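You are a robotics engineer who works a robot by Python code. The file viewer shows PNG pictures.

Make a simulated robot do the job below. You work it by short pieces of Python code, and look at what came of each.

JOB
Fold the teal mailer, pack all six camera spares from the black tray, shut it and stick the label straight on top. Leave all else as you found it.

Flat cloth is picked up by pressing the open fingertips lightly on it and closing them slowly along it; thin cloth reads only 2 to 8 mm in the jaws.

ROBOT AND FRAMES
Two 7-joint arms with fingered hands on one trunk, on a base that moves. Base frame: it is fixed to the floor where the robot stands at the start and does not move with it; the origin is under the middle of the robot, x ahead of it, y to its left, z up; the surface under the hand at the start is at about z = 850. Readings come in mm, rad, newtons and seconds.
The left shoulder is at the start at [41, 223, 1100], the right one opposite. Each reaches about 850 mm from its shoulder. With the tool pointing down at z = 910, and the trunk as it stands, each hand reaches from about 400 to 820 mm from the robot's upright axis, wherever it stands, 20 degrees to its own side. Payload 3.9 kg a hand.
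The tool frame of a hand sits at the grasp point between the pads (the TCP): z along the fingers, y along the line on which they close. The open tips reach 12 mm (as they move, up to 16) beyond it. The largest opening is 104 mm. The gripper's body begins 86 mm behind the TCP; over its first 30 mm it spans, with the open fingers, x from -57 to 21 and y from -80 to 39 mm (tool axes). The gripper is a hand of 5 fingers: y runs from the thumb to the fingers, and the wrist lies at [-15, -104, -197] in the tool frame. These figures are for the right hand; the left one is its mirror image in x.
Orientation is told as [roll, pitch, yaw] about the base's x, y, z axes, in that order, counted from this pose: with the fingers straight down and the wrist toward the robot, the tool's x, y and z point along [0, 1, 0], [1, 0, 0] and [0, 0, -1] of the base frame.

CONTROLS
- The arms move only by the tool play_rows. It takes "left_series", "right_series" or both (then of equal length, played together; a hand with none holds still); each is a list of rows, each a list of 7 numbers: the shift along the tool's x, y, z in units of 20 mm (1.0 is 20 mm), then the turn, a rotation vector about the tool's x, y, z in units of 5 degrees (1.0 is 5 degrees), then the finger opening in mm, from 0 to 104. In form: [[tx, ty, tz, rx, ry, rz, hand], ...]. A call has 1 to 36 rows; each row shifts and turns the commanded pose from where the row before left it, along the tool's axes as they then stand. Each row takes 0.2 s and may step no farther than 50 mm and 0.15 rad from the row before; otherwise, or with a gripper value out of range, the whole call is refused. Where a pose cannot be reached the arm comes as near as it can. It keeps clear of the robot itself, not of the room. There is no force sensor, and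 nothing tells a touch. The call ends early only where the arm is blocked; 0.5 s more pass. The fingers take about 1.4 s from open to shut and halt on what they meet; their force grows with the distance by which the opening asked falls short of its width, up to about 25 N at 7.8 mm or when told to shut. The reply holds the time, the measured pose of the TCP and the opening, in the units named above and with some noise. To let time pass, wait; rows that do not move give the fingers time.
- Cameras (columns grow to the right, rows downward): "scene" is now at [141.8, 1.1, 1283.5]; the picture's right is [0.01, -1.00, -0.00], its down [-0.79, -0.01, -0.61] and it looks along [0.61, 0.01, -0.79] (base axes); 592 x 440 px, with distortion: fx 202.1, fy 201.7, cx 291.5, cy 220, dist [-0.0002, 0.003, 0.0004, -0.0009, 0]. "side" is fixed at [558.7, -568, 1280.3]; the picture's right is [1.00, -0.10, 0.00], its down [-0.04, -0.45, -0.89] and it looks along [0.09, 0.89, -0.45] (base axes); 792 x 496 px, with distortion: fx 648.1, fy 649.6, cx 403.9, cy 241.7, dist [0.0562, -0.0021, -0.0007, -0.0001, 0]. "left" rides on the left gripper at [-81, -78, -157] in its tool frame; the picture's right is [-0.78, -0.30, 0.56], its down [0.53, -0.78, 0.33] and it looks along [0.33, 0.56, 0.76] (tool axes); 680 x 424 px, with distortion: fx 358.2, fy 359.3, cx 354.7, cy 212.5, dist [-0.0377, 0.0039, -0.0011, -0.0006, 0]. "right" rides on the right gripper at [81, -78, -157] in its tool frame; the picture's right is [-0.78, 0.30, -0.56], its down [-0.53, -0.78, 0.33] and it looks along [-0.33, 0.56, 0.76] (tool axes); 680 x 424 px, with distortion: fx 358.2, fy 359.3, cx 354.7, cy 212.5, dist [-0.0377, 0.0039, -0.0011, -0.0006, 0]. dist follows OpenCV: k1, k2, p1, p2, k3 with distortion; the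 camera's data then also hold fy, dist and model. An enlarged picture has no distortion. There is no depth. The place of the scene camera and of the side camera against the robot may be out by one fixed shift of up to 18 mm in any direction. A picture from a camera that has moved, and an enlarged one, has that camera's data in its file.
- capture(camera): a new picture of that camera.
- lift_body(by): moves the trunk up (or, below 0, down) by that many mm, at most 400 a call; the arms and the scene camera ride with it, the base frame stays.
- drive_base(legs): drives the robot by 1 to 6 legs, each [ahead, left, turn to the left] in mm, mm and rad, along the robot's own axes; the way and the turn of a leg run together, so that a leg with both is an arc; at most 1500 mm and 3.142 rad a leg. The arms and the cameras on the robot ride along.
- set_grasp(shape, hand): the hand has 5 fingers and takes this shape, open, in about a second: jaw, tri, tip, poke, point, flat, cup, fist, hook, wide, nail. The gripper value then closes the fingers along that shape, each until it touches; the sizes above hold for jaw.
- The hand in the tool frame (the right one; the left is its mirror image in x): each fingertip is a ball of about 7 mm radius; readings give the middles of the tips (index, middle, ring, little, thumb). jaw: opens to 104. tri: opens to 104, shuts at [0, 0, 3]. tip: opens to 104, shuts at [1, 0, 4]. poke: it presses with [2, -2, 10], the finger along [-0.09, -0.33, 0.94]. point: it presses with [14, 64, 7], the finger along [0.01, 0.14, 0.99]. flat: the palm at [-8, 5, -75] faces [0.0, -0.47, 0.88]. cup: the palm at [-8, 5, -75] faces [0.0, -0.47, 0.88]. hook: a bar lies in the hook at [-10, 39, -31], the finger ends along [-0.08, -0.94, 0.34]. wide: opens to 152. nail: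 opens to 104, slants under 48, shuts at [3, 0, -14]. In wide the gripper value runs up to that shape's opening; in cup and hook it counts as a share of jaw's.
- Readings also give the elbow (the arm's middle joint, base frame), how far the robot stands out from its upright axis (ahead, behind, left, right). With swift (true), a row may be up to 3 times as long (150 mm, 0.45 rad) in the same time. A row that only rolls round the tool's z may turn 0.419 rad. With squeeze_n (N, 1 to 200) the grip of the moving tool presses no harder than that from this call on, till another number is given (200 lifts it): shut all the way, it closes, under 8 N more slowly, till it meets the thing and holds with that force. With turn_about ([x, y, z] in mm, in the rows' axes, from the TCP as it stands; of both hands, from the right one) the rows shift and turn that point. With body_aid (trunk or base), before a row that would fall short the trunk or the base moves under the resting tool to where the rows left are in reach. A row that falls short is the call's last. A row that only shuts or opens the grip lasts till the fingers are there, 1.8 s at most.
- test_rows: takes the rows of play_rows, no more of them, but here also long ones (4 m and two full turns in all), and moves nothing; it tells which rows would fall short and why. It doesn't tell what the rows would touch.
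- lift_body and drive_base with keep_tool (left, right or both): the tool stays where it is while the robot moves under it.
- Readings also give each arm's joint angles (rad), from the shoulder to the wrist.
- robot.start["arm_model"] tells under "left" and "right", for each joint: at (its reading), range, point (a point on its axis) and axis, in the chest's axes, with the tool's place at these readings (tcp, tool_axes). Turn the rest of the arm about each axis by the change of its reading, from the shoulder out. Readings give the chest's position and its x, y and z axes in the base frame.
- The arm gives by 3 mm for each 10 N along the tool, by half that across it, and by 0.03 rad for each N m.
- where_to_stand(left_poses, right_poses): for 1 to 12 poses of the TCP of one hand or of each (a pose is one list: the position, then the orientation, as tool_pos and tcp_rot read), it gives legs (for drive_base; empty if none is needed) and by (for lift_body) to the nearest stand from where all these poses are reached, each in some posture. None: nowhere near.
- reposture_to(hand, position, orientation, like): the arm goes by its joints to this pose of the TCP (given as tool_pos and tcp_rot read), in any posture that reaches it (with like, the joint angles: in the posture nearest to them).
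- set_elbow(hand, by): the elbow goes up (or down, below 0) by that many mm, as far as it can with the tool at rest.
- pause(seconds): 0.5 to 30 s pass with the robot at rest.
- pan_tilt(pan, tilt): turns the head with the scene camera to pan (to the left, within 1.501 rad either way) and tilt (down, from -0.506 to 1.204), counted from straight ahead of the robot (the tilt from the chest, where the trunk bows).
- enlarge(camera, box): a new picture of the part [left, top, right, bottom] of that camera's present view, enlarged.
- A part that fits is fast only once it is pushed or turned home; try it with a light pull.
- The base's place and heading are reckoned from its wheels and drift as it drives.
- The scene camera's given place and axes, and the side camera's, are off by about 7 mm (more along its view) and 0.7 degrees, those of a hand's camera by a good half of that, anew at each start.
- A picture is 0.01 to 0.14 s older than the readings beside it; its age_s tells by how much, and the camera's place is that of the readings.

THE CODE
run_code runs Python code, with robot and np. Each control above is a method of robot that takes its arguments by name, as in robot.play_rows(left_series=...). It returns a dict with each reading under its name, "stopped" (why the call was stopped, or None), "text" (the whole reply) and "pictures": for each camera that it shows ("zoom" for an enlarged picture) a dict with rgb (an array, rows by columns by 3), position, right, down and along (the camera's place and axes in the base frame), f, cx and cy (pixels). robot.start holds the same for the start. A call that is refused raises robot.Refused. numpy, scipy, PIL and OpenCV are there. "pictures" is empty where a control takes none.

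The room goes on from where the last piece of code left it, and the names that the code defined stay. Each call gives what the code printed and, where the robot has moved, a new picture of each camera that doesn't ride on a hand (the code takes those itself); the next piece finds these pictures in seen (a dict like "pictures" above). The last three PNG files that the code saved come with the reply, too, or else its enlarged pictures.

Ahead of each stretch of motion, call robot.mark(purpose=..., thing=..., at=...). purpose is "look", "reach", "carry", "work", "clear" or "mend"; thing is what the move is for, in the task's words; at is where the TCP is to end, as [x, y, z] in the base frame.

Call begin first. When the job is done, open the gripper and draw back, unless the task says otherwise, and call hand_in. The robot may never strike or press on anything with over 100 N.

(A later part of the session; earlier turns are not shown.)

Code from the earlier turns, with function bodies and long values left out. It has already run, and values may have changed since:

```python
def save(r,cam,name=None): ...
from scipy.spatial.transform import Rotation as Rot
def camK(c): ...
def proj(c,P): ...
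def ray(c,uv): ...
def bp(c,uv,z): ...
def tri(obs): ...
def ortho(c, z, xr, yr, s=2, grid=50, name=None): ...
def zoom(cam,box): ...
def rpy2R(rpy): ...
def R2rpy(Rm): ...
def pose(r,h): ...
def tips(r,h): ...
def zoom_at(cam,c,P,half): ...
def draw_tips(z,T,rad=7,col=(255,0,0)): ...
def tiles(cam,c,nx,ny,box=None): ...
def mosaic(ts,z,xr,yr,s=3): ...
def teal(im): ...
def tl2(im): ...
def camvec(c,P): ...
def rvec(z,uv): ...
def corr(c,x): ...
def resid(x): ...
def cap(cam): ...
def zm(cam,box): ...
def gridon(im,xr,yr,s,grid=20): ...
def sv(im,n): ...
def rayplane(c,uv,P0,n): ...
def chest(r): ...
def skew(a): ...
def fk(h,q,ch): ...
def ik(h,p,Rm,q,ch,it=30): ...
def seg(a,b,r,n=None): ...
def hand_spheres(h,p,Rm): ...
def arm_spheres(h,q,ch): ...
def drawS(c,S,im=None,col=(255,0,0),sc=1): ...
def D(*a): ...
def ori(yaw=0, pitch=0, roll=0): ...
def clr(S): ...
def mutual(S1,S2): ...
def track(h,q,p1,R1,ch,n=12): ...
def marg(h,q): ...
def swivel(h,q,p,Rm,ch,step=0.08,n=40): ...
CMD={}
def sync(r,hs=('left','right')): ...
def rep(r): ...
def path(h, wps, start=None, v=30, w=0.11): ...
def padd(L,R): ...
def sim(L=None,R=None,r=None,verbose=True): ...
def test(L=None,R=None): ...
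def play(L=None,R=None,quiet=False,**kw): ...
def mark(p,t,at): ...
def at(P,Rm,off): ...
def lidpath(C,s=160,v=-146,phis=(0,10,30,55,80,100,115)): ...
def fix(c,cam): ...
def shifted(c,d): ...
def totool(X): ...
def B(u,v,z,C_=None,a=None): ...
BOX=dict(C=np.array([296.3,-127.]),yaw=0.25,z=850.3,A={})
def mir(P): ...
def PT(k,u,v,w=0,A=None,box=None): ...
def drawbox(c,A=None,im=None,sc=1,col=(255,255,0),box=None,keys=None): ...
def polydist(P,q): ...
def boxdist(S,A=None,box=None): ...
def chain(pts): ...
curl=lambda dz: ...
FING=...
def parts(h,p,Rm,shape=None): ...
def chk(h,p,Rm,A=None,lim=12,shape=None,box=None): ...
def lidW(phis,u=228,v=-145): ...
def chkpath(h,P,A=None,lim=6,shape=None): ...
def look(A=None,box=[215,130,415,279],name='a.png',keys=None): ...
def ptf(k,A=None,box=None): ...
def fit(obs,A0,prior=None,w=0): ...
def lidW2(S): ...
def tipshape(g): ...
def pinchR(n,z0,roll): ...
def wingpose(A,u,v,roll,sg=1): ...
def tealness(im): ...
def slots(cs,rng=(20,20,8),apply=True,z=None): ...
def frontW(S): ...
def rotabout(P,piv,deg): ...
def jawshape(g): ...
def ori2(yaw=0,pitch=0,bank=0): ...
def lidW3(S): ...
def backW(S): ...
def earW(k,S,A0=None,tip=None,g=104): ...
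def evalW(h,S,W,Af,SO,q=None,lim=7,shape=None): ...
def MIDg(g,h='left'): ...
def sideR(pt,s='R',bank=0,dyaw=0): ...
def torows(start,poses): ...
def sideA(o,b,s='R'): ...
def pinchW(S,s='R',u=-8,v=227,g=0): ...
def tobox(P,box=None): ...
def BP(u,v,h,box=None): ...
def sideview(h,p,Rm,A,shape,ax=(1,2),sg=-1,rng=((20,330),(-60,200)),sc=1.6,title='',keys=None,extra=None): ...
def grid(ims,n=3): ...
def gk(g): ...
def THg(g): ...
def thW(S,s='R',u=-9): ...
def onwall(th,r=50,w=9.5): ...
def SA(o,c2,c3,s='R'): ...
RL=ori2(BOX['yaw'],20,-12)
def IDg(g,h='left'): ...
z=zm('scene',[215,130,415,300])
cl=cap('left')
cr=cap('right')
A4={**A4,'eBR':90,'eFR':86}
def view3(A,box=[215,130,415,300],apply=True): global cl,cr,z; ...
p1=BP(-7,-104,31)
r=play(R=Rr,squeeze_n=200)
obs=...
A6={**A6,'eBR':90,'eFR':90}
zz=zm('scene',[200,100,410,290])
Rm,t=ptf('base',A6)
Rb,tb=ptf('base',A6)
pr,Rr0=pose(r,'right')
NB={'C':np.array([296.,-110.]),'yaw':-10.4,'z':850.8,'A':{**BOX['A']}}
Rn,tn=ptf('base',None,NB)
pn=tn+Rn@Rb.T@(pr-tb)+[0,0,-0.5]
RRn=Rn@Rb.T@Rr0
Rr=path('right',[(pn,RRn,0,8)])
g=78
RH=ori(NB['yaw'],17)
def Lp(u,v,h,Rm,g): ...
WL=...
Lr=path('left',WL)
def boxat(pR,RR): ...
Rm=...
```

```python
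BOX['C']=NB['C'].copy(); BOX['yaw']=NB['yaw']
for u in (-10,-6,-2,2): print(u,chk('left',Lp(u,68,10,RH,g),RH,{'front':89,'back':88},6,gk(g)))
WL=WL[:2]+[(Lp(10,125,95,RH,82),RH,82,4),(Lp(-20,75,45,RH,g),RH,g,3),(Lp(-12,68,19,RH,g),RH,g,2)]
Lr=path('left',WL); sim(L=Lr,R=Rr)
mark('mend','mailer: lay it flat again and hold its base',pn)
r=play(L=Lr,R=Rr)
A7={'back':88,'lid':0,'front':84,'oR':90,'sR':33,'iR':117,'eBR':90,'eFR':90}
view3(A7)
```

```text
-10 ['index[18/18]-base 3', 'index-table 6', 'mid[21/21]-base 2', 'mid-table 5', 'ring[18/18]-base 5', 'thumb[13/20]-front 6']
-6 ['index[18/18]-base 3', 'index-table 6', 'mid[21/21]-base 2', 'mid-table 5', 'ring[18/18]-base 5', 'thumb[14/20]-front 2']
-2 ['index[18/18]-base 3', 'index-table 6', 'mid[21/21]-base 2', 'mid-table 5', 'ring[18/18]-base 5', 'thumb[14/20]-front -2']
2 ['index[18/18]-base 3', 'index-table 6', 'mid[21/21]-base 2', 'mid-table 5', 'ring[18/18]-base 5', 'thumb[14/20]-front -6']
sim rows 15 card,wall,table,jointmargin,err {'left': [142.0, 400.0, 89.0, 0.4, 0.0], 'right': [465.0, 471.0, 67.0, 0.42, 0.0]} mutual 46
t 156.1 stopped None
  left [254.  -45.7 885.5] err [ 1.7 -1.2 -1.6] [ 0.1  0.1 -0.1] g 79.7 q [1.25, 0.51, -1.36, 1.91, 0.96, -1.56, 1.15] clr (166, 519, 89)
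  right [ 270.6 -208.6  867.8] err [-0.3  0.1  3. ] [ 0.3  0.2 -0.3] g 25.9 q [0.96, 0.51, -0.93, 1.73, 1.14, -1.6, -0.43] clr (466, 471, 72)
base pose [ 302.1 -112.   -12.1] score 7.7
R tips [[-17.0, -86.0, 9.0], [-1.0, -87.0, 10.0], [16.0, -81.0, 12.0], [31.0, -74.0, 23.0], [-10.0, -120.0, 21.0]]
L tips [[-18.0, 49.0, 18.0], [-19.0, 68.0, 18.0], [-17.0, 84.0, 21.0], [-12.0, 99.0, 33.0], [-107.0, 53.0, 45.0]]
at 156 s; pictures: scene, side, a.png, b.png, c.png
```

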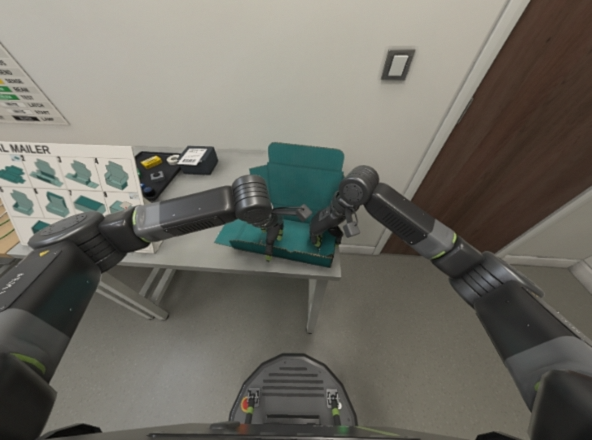

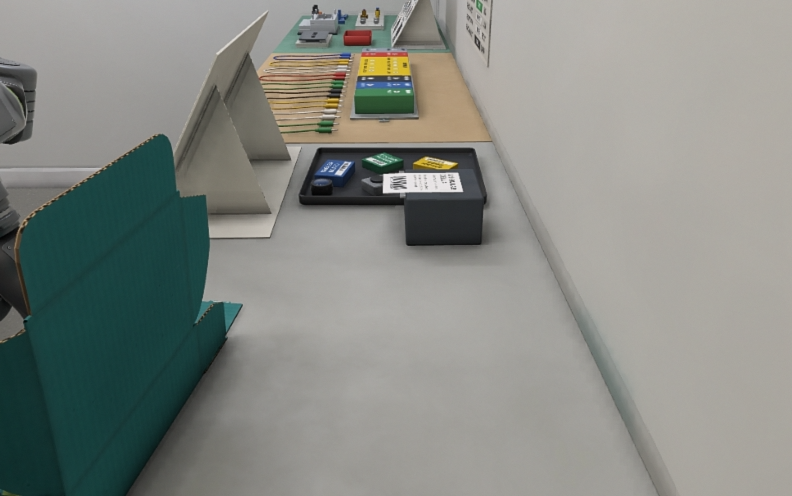

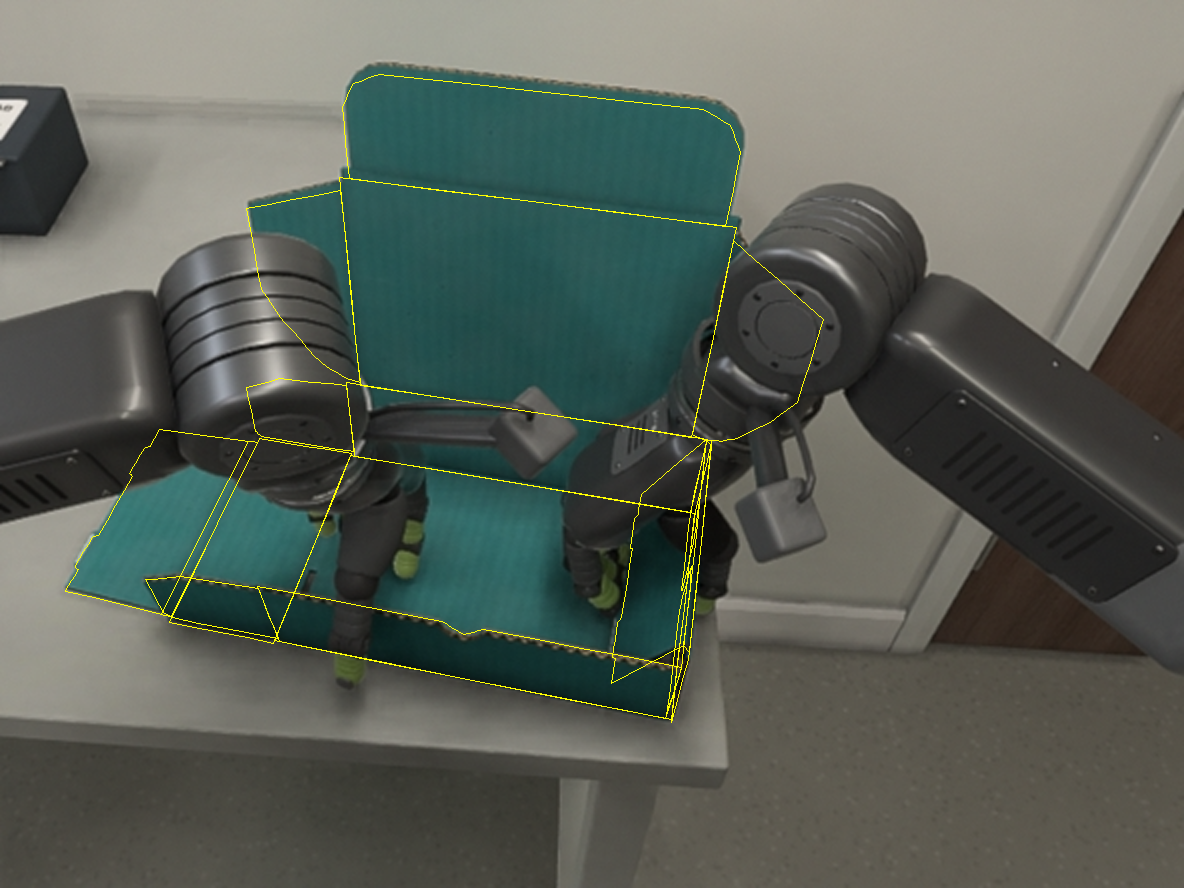

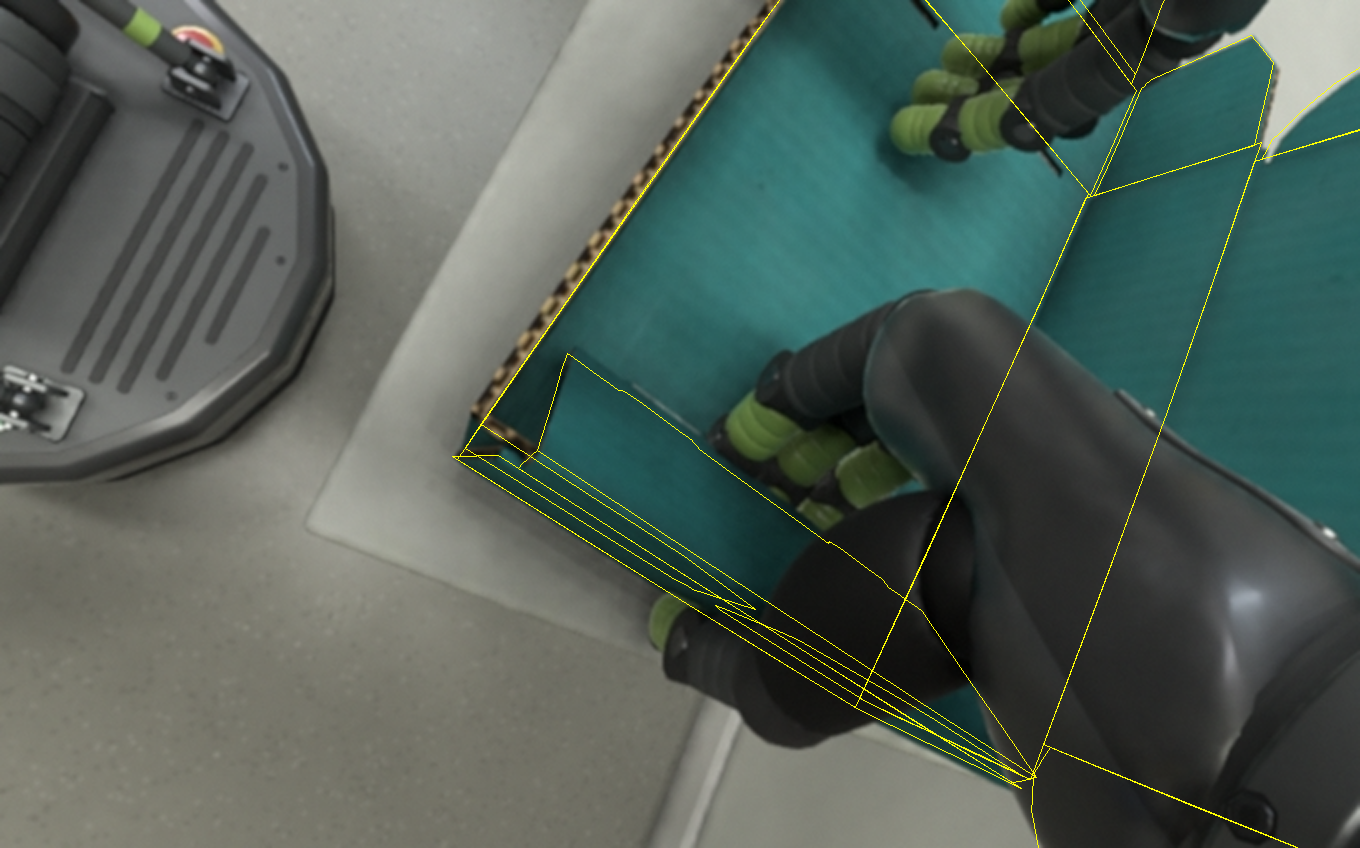

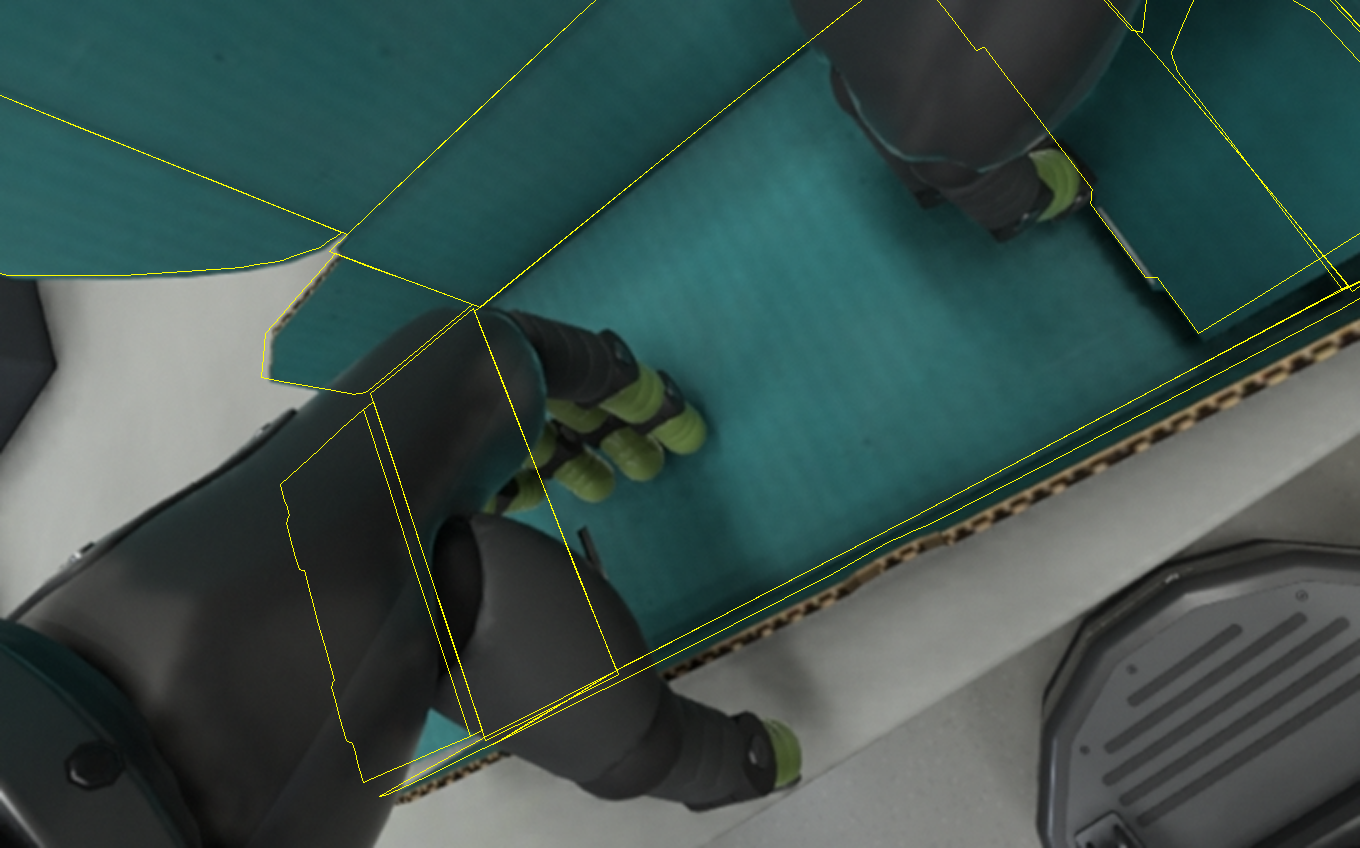

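```python
RH=ori(BOX['yaw'],17)
def Lp(u,v,h,Rm,g): return at(BP(u,v,h),Rm,MIDg(g))
Lr=path('left',[(Lp(-5,68,13,RH,78),RH,78,2),(Lp(-5.5,68,4.5,RH,78),RH,78,2)])
mark('work','hold the base and front wall of the mailer',Lr[-1][0])
r=play(L=Lr)
Rr=path('right',[(BP(-9,-101.5,25),sideR(6),0,3),(BP(-9,-106,32),sideR(-2),0,3),(None,None,0,1)])
mark('work','press the right inner wall of the mailer out against the ears',Rr[-1][0])
r=play(R=Rr,squeeze_n=7)
A7={'back':85,'lid':0,'front':88,'oR':90,'sR':50,'iR':115,'eBR':90,'eFR':90}
view3(A7)
```

```text
t 157.4 stopped None
  left [266.4 -47.8 877.7] err [-0.4 -1.2  5.1] [-0.1 -0.7 -0.1] g 77.7 q [1.24, 0.5, -1.37, 1.85, 0.95, -1.51, 1.08] clr (166, 506, 81)
  right [ 270.5 -208.7  867.9] err [-0.4  0.   3.1] [ 0.2  0.1 -0.3] g 25.8 q [0.96, 0.51, -0.93, 1.73, 1.14, -1.6, -0.43] clr (467, 472, 72)
t 159.4 stopped None
  left [268.9 -52.1 878.5] err [ 2.1 -5.5  5.9] [-1.  -1.6 -0.5] g 79.1 q [1.24, 0.5, -1.37, 1.86, 0.93, -1.49, 1.09] clr (164, 503, 81)
  right [ 270.9 -213.1  879.1] err [-0.1  0.6 -3.7] [-0.9  0.2 -0.1] g 33.9 q [0.78, 0.64, -0.73, 1.8, 1.33, -1.35, -0.57] clr (497, 480, 90)
base pose [321.8 -91.6 -15.1] score 6.8
R tips [[-25.0, -103.0, 24.0], [-8.0, -107.0, 25.0], [8.0, -102.0, 28.0], [23.0, -101.0, 40.0], [-17.0, -157.0, 26.0]]
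L tips [[-19.0, 20.0, 12.0], [-19.0, 38.0, 12.0], [-17.0, 54.0, 15.0], [-13.0, 70.0, 28.0], [-107.0, 23.0, 37.0]]
at 159 s; pictures: scene, side, a.png, b.png, c.png
```

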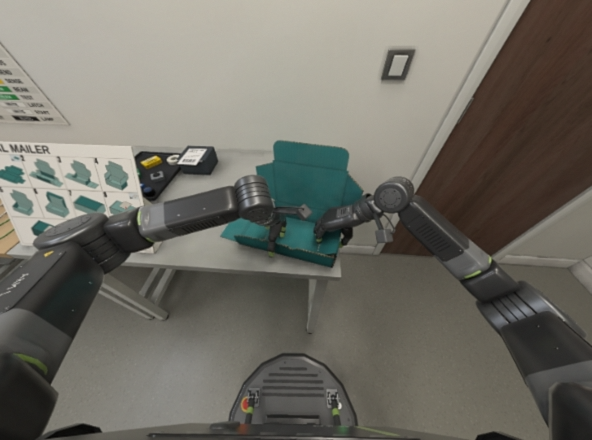

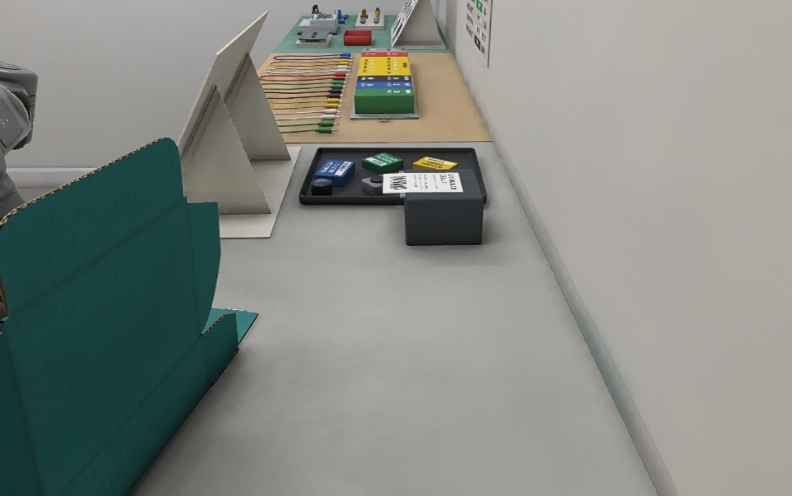

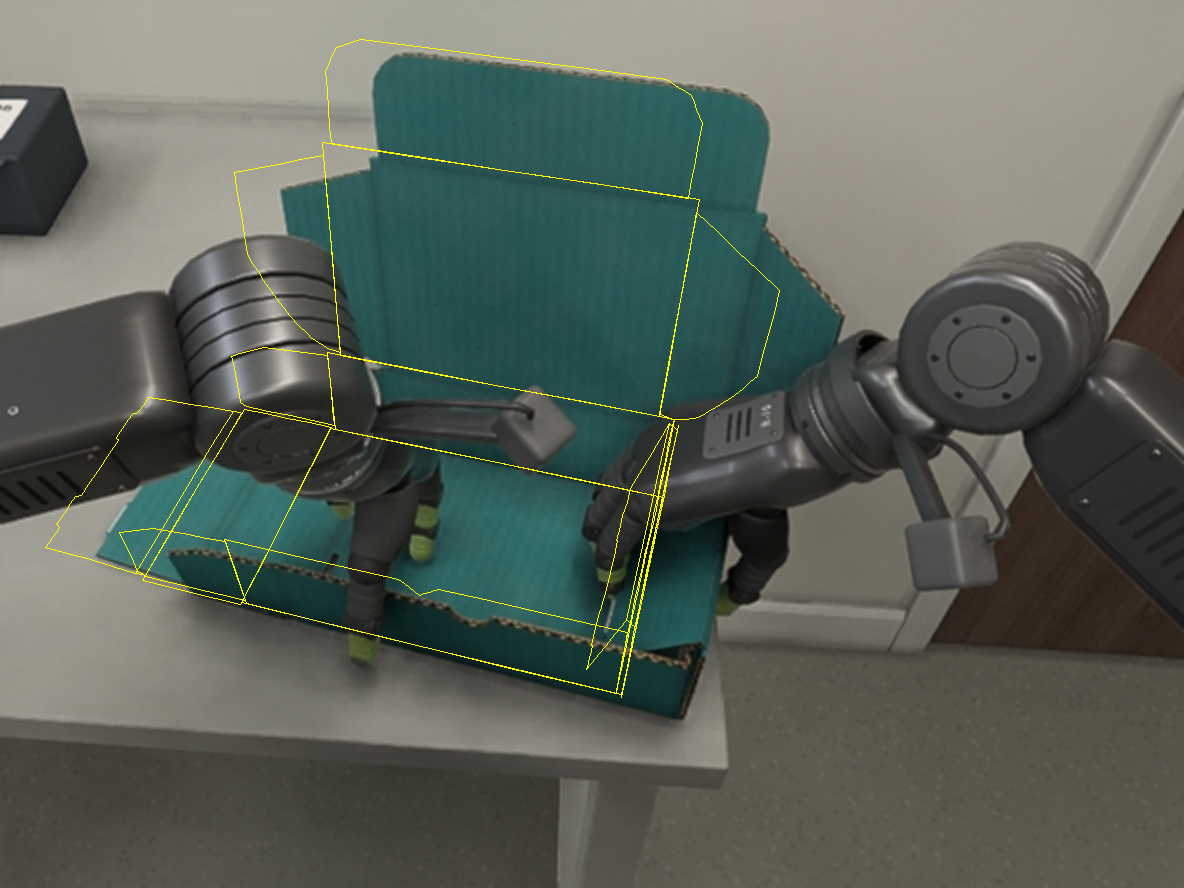

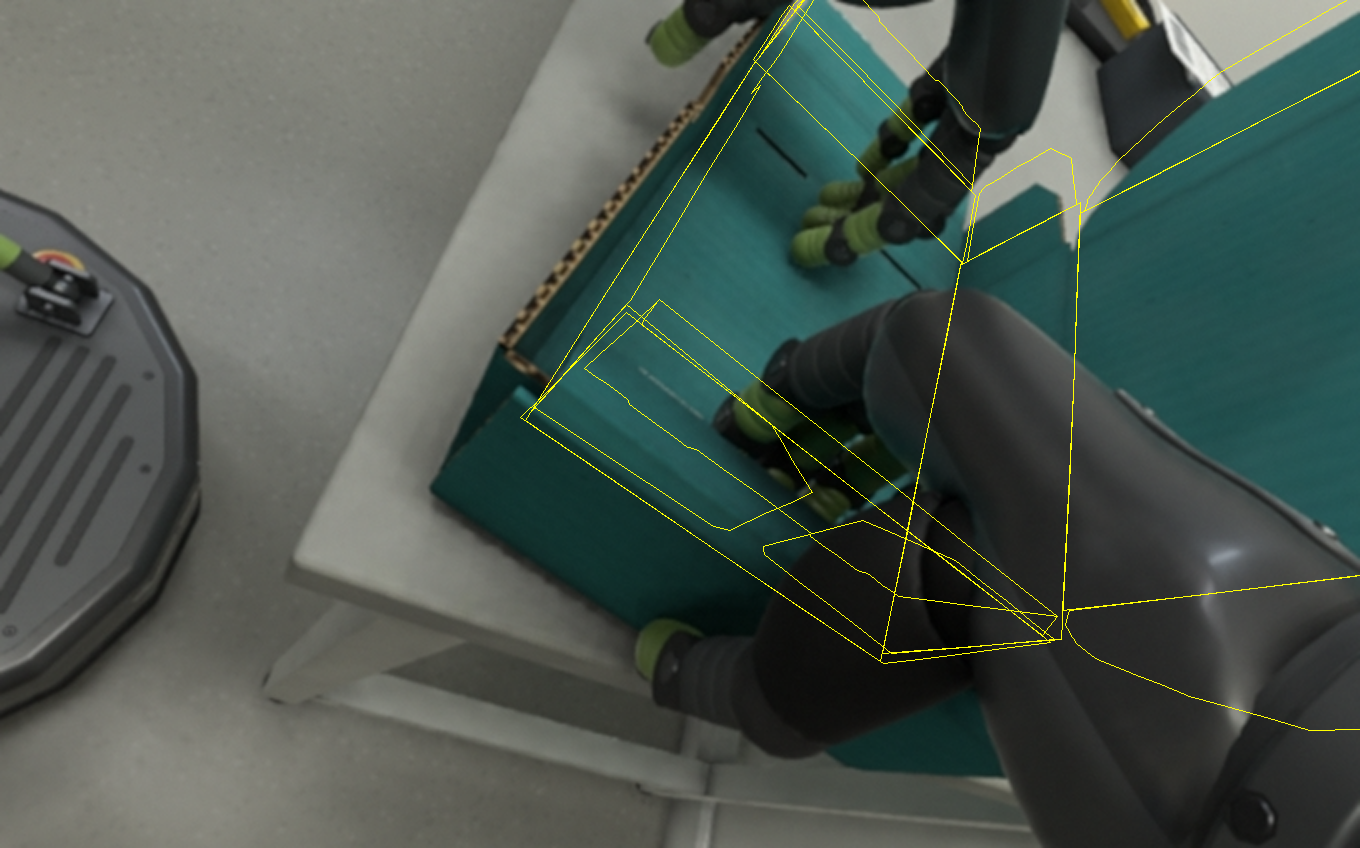

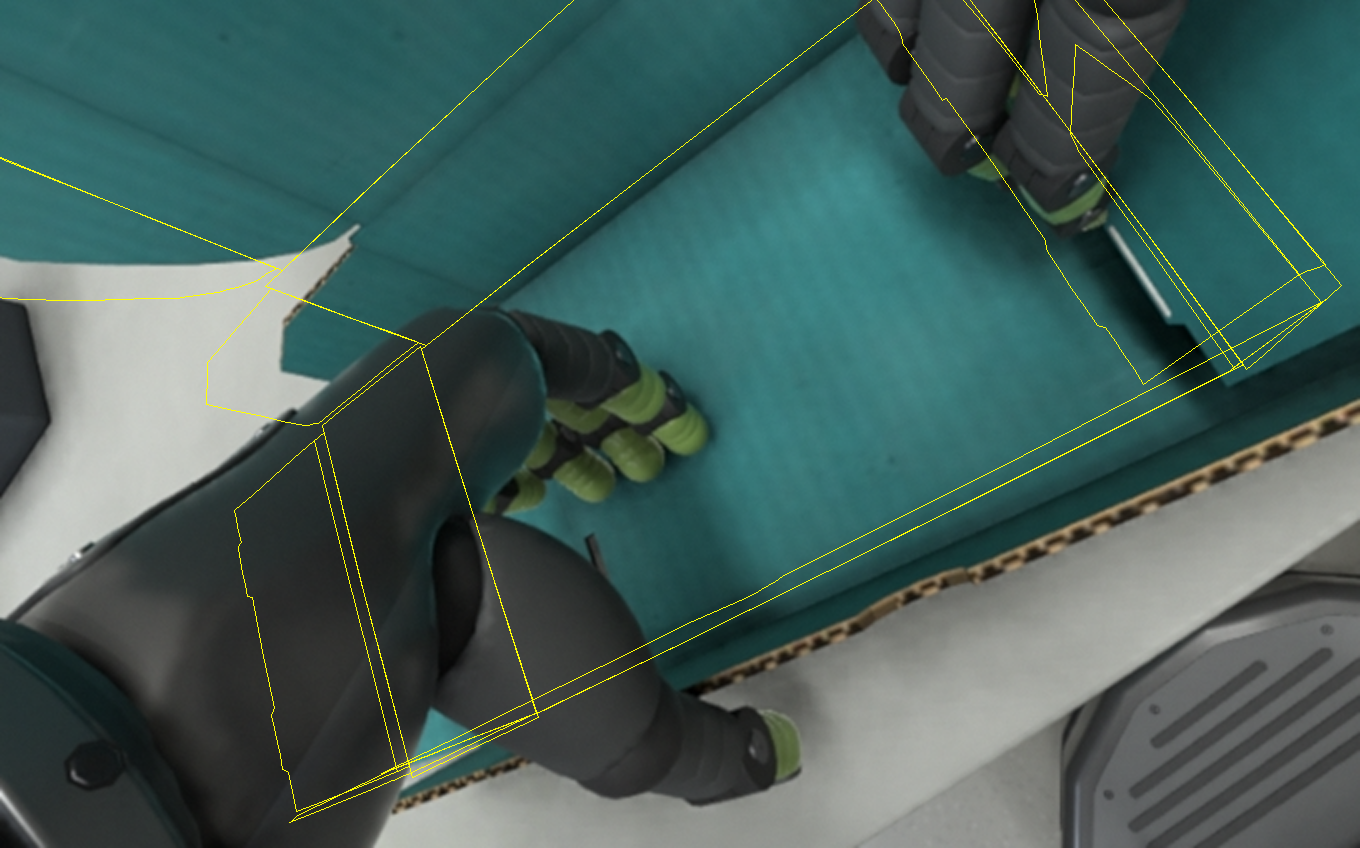

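```python
BOX['C']=np.array([302.1,-112.]); BOX['yaw']=-12.1
obs=[(z,2,[('iL',-68,247,97,556),('eFL',-120.5,179,170,553),('lid',282.5,101.3,371,158),('lid',282.5,-101.3,767,213),('wL',256,156.5,281,189),('oR',-75,-177.7,706,655),('oR',-75,-113.3,684,717),('front',-138.5,-110.3,688,665)]),
     (cl,2,[('base',-24,106.65,589,537),('iR',-68,-247,1228,385),('eBL',120.5,179,285,322),('eBL',81,179,281,368)]),
     (cr,2,[('oR',-75,-177.7,517,392),('oR',-75,-113.3,432,490),('front',-138.5,-110.3,503,342),('base',54,106.65,918,286),('base',-24,106.65,805,176),('base',-54,106.65,759,130),('iR',-50,-250,640,366)])]
A8=fit(obs,{'dx':3,'dy':-8,'dz':0,'dyaw':-3,'tx':0,'oR':88,'sR':33,'iR':105,'front':84,'back':84,'lid':0},prior={k:60 for k in ['dx','dy','dz','dyaw','tx','ty']})
A8={**A8,'eBR':90,'eFR':90}
sv(drawbox(z,A8,sc=2),'a.png'); sv(drawbox(cr,A8,sc=2),'b.png')
Rm,t=ptf('base',A8); print('R tips in tilted box',((tips(r,'right')-t)@Rm).round(1)); print('L tips',((tips(r,'left')-t)@Rm).round(1))
print(r['right_fingertips'])
```

```text
{'dx': 3.7, 'dy': -14.1, 'dz': 5.8, 'dyaw': -4.8, 'tx': -2.1, 'oR': 86.5, 'sR': 44.2, 'iR': 91.2, 'front': 82.3, 'back': 69.6, 'lid': 23.6} rms 5.82 max 34.3
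R tips in tilted box [[ -16.6  -66.4   15.4]
 [   0.8  -70.1   16.5]
 [  17.   -65.1   20.3]
 [  31.2  -63.4   32. ]
 [  -6.7 -120.4   15.4]]
L tips [[ -13.9   56.3    8.4]
 [ -15.4   74.7    9.1]
 [ -13.9   90.5   12.6]
 [  -9.5  106.2   25.6]
 [-102.3   55.8   33.4]]
[[6.2, 28.1, 5.2], [-10.8, 23.1, 3.9], [-27.4, 26.9, 0.3], [-41.7, 28.1, -11.3], [0.8, -26.4, 2.2]]
at 159 s; pictures: a.png, b.png
```

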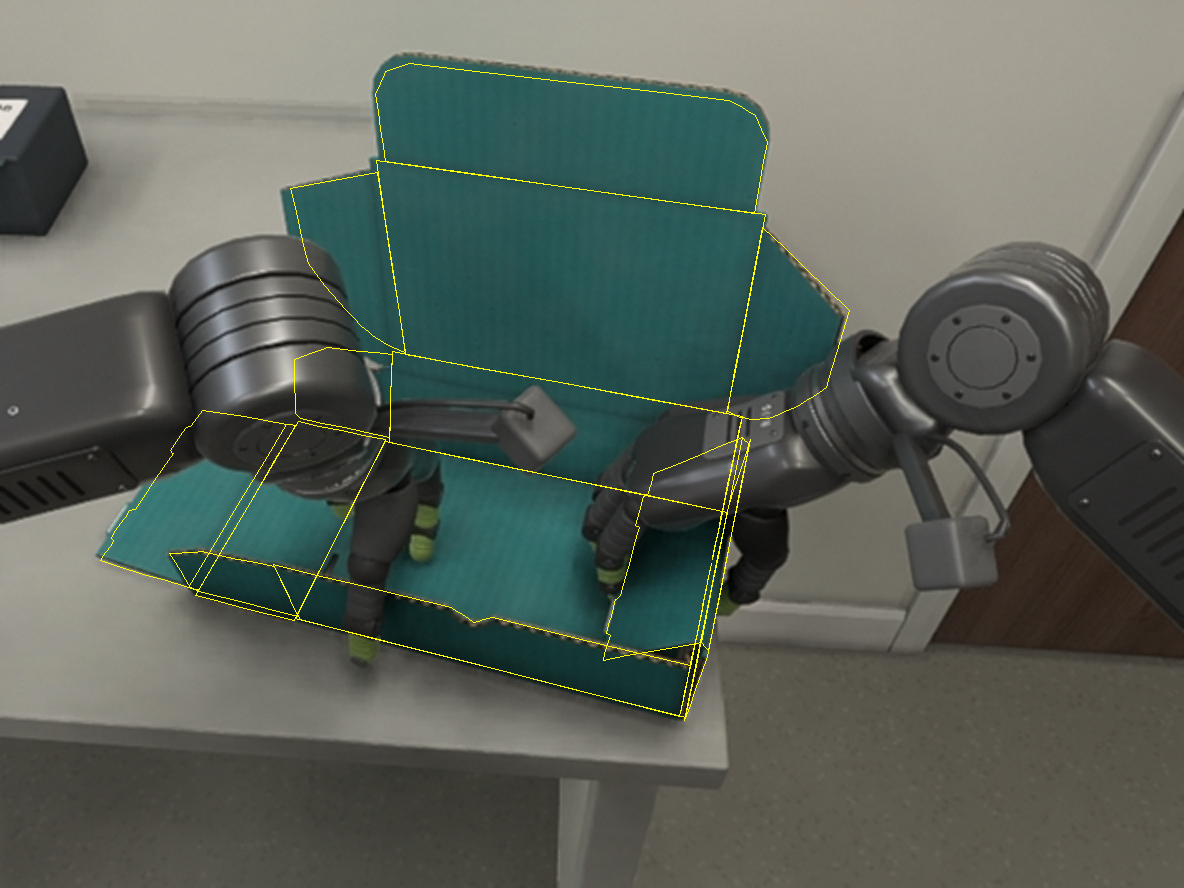

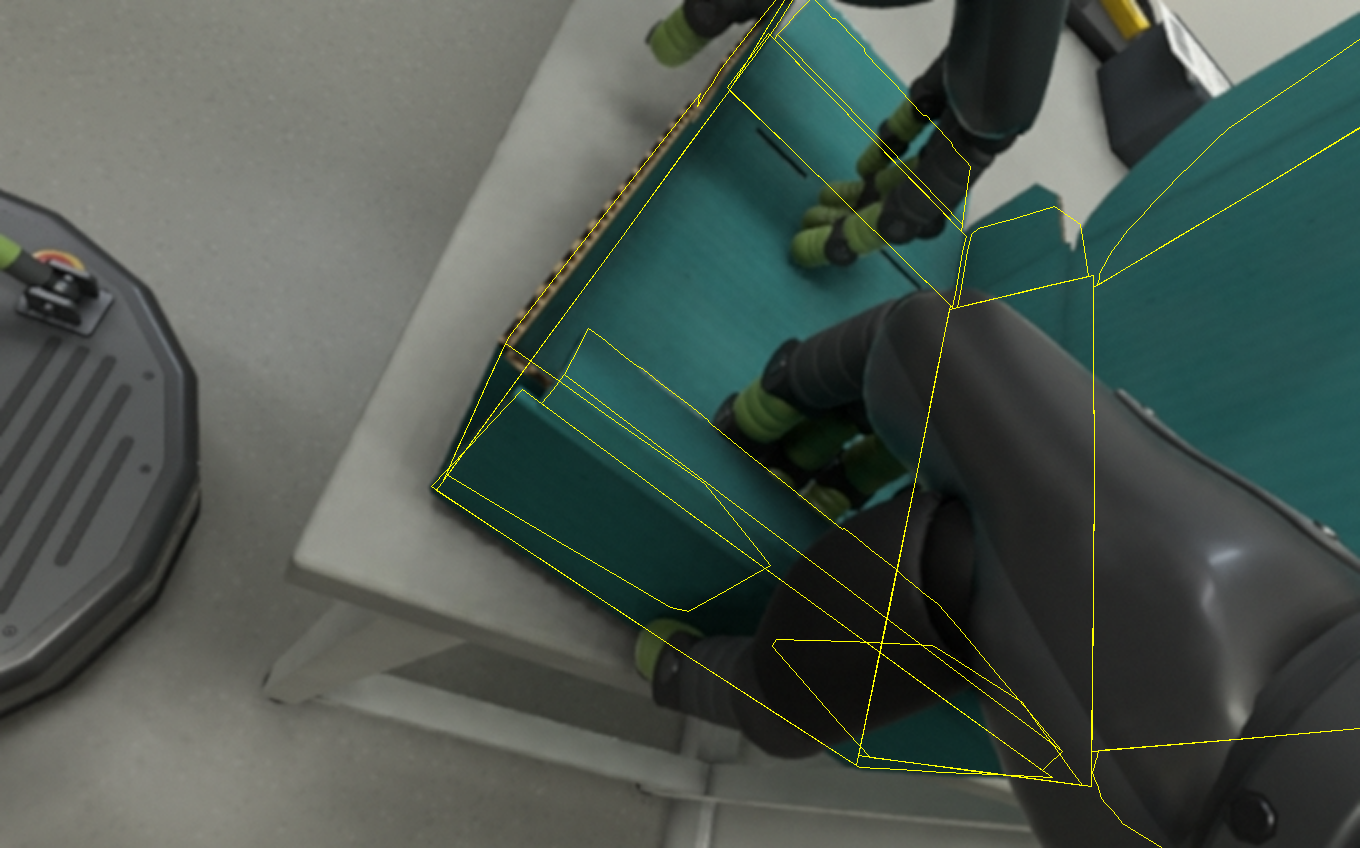

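```python
obs[1]=(cl,2,[('base',-24,106.65,589,537),('iR',-68,-247,1228,385),('eBL',120.5,179,281,368),('eBL',133,155,285,322)])
obs[2][2].append(('eBL',120.5,179,1057,196))
A8=fit(obs,{'dx':3,'dy':-8,'dz':0,'dyaw':-3,'tx':0,'ty':0,'oR':88,'sR':33,'iR':105,'front':84,'back':84,'lid':0,'oL':0},prior={k:60 for k in ['dx','dy','dz','dyaw','tx','ty']})
A8={**A8,'eBR':90,'eFR':90}
sv(drawbox(z,A8,sc=2),'a.png'); sv(drawbox(cr,A8,sc=2),'b.png'); sv(drawbox(cl,A8,sc=2),'c.png')
Rm,t=ptf('base',A8); print('R tips in tilted box',((tips(r,'right')-t)@Rm).round(1)); print('L tips',((tips(r,'left')-t)@Rm).round(1))
print('corners',[PT('base',u,v,0,A8).round(1) for u in(-73.5,73.5) for v in (-113.3,113.3)])
```

```text
{'dx': 3.3, 'dy': -14.0, 'dz': 4.6, 'dyaw': -4.8, 'tx': -2.2, 'ty': 0.3, 'oR': 86.5, 'sR': 41.7, 'iR': 93.3, 'front': 82.6, 'back': 89.7, 'lid': -4.1, 'oL': 2.8} rms 2.23 max 10.5
R tips in tilted box [[ -16.3  -66.5   16.4]
 [   1.1  -70.1   17.5]
 [  17.3  -65.2   21.5]
 [  31.4  -63.5   33.3]
 [  -6.4 -120.4   16.4]]
L tips [[ -13.5   56.3    9.6]
 [ -15.    74.6   10.4]
 [ -13.5   90.5   13.9]
 [  -9.2  106.1   27. ]
 [-102.1   55.7   34.2]]
corners [array([ 202.2, -213. ,  860.1]), array([268. ,   3.7, 851.4]), array([ 342.8, -255.7,  859.4]), array([408.6, -39. , 850.7])]
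at 159 s; pictures: a.png, b.png, c.png
```

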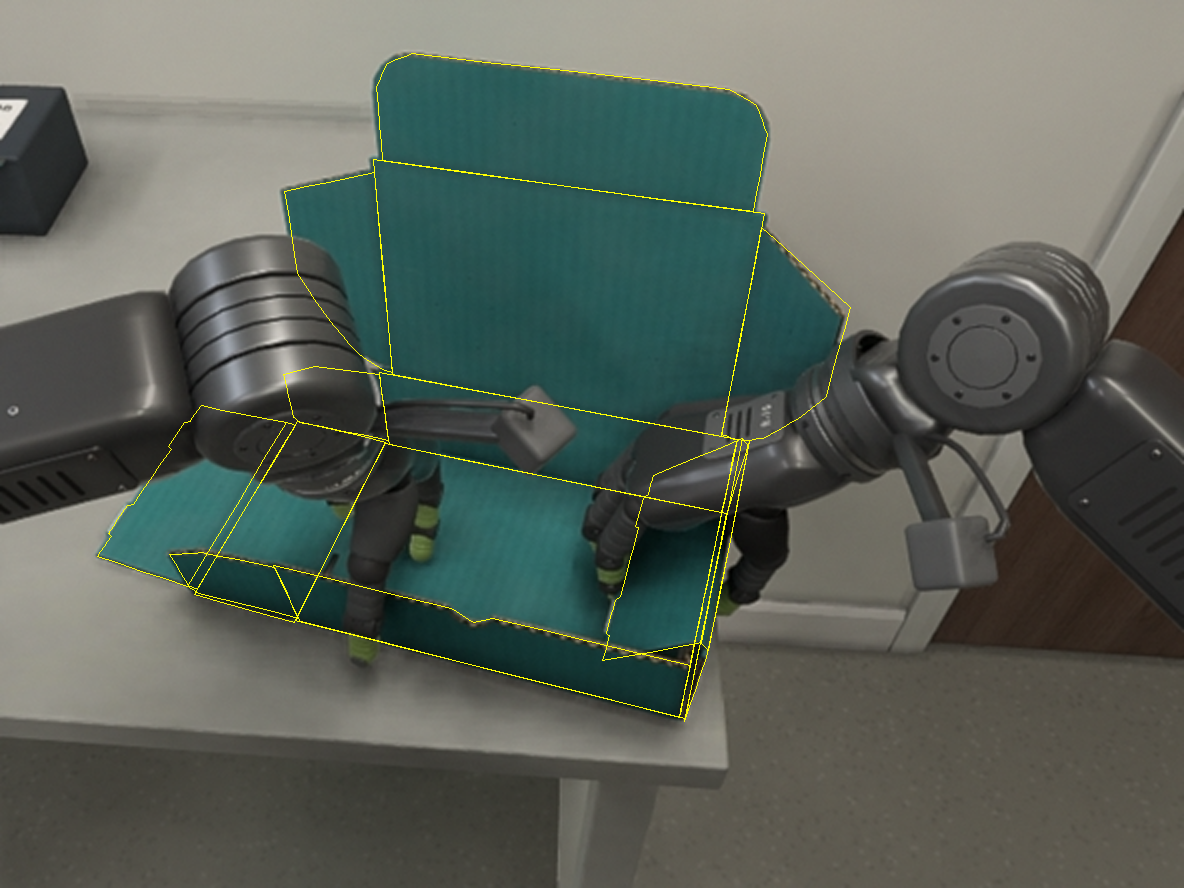

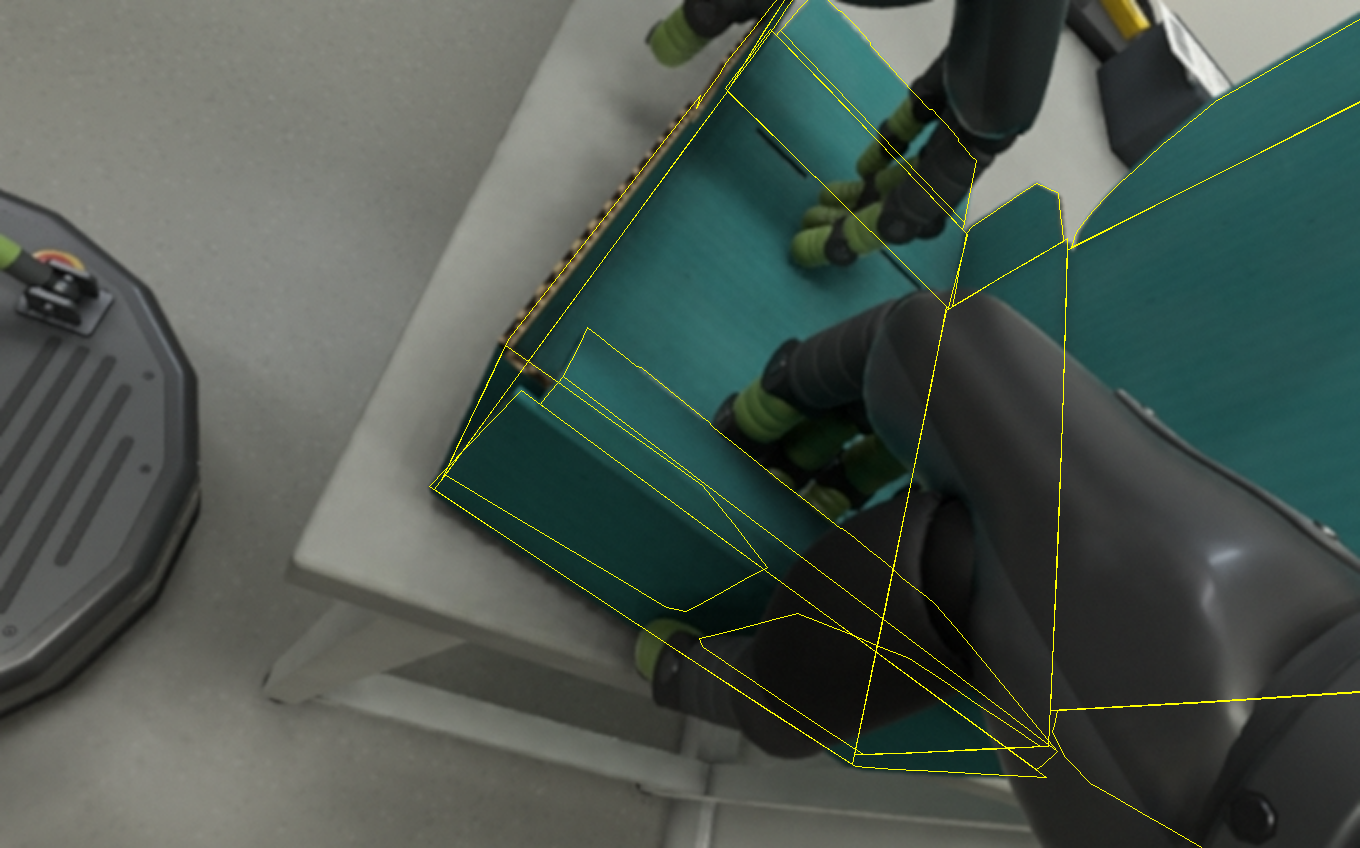

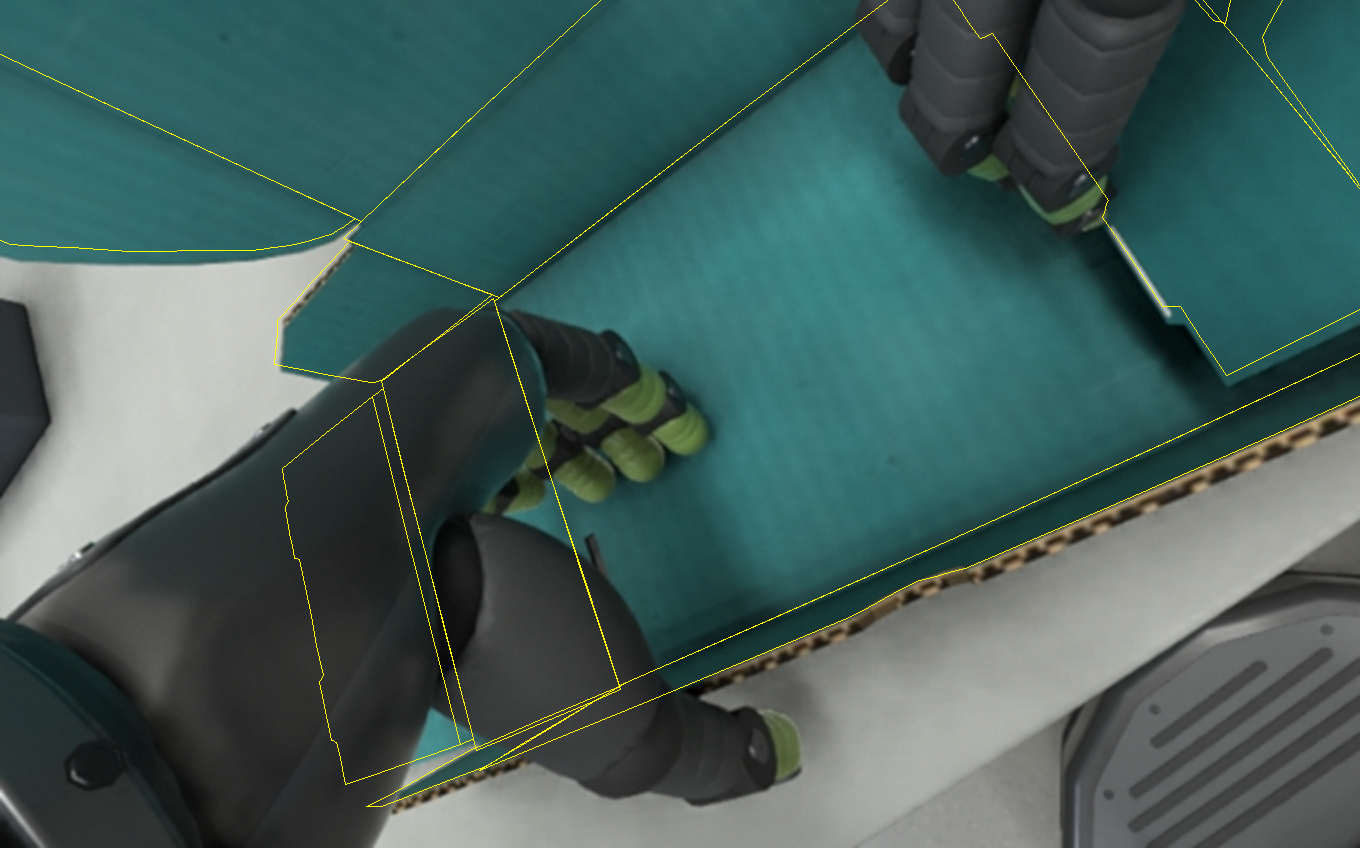

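```python
BOX['C']=np.array([305.4,-125.]); BOX['yaw']=-16.7
def MDg(g,h='right'): return FING[gk(g)]['mid'][-1,:3]*[1 if h=='right' else -1,1,1]
def mW(S,s='R',u=2,h='right'):
    sg=1 if s=='L' else -1
    return [(at(BP(u,sg*ss,hh),sideR(pt,s),MDg(g,h)),sideR(pt,s),g,*n) for ss,hh,pt,g,*n in S]
print(tobox(CMD['right'][0]+CMD['right'][1]@MDg(34)).round(1))
CMD['right'][2]=36
S=[(64,26,-6,66,2),(61,28,-12,104,3),(70,31,-13,104,2),(84,30,-12,104,2),(91,27,-10,104,1)]
W=mW(S)
Rr=path('right',W); sim(R=Rr)
for p,Rm,gg in Rr: print(round(gg),tobox(p+Rm@MDg(gg)).round(),tobox(p+Rm@THg(gg)).round(),[c for c in chk('right',p,Rm,{**SA(88,45,110),'back':88,'front':88,'eBR':90,'eFR':90},6,gk(gg)) if 'table' in c or 'wR' in c])
mark('work','press the right inner wall of the mailer out against the ears',Rr[-1][0])
r=play(R=Rr)
A7={'back':86,'lid':0,'front':88,'oR':88,'sR':50,'iR':118,'eBR':90,'eFR':90}
view3(A7,apply=False)
```

```text
[[  1.8 -69.9  28.8]]
sim rows 10 card,wall,table,jointmargin,err {'left': [164.0, 503.0, 81.0, 0.51, 0.0], 'right': [504.0, 488.0, 80.0, 0.64, 0.1]} mutual 101
50 [[  2. -66.  27.]] [[  -7. -131.   24.]] ['body[19/41]-wR 0']
66 [[  2. -64.  26.]] [[  -9. -144.   19.]] ['body[19/41]-wR -0']
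82 [[  2. -61.  26.]] [[ -10. -157.   14.]] ['body[20/41]-wR 1']
97 [[  2. -59.  27.]] [[ -10. -169.    8.]] ['body[21/41]-wR 3']
104 [[  2. -61.  28.]] [[  -9. -177.    5.]] ['body[23/41]-wR 5']
104 [[  2. -65.  30.]] [[ -10. -181.    5.]] ['body[23/41]-wR 5']
104 [[  2. -70.  31.]] [[ -10. -186.    6.]] ['body[24/41]-wR 5']
104 [[  2. -77.  31.]] [[ -10. -193.    6.]] []
104 [[  2. -84.  30.]] [[  -9. -200.    7.]] []
104 [[  2. -91.  27.]] [[  -9. -208.    8.]] []
t 161.9 stopped None
  left [268.7 -48.6 876.8] err [ 1.9 -2.   4.2] [-0.4 -1.4 -0.2] g 75.9 q [1.24, 0.5, -1.37, 1.86, 0.94, -1.5, 1.09] clr (165, 504, 81)
  right [ 252.4 -264.3  872. ] err [-0.9  1.5  0.5] [ 0.1 -0.2  0.1] g 98.5 q [0.56, 0.84, -0.57, 1.88, 1.5, -1.16, -0.7] clr (561, 505, 87)
base pose [ 299.5 -140.8  -17.6] score 10.4
R tips [[-17.0, -90.0, 30.0], [0.0, -90.0, 28.0], [17.0, -90.0, 31.0], [33.0, -96.0, 50.0], [-10.0, -207.0, 9.0]]
L tips [[-15.0, 60.0, 10.0], [-15.0, 78.0, 10.0], [-14.0, 94.0, 13.0], [-10.0, 110.0, 26.0], [-103.0, 60.0, 37.0]]
at 162 s; pictures: scene, side, a.png, b.png, c.png
```

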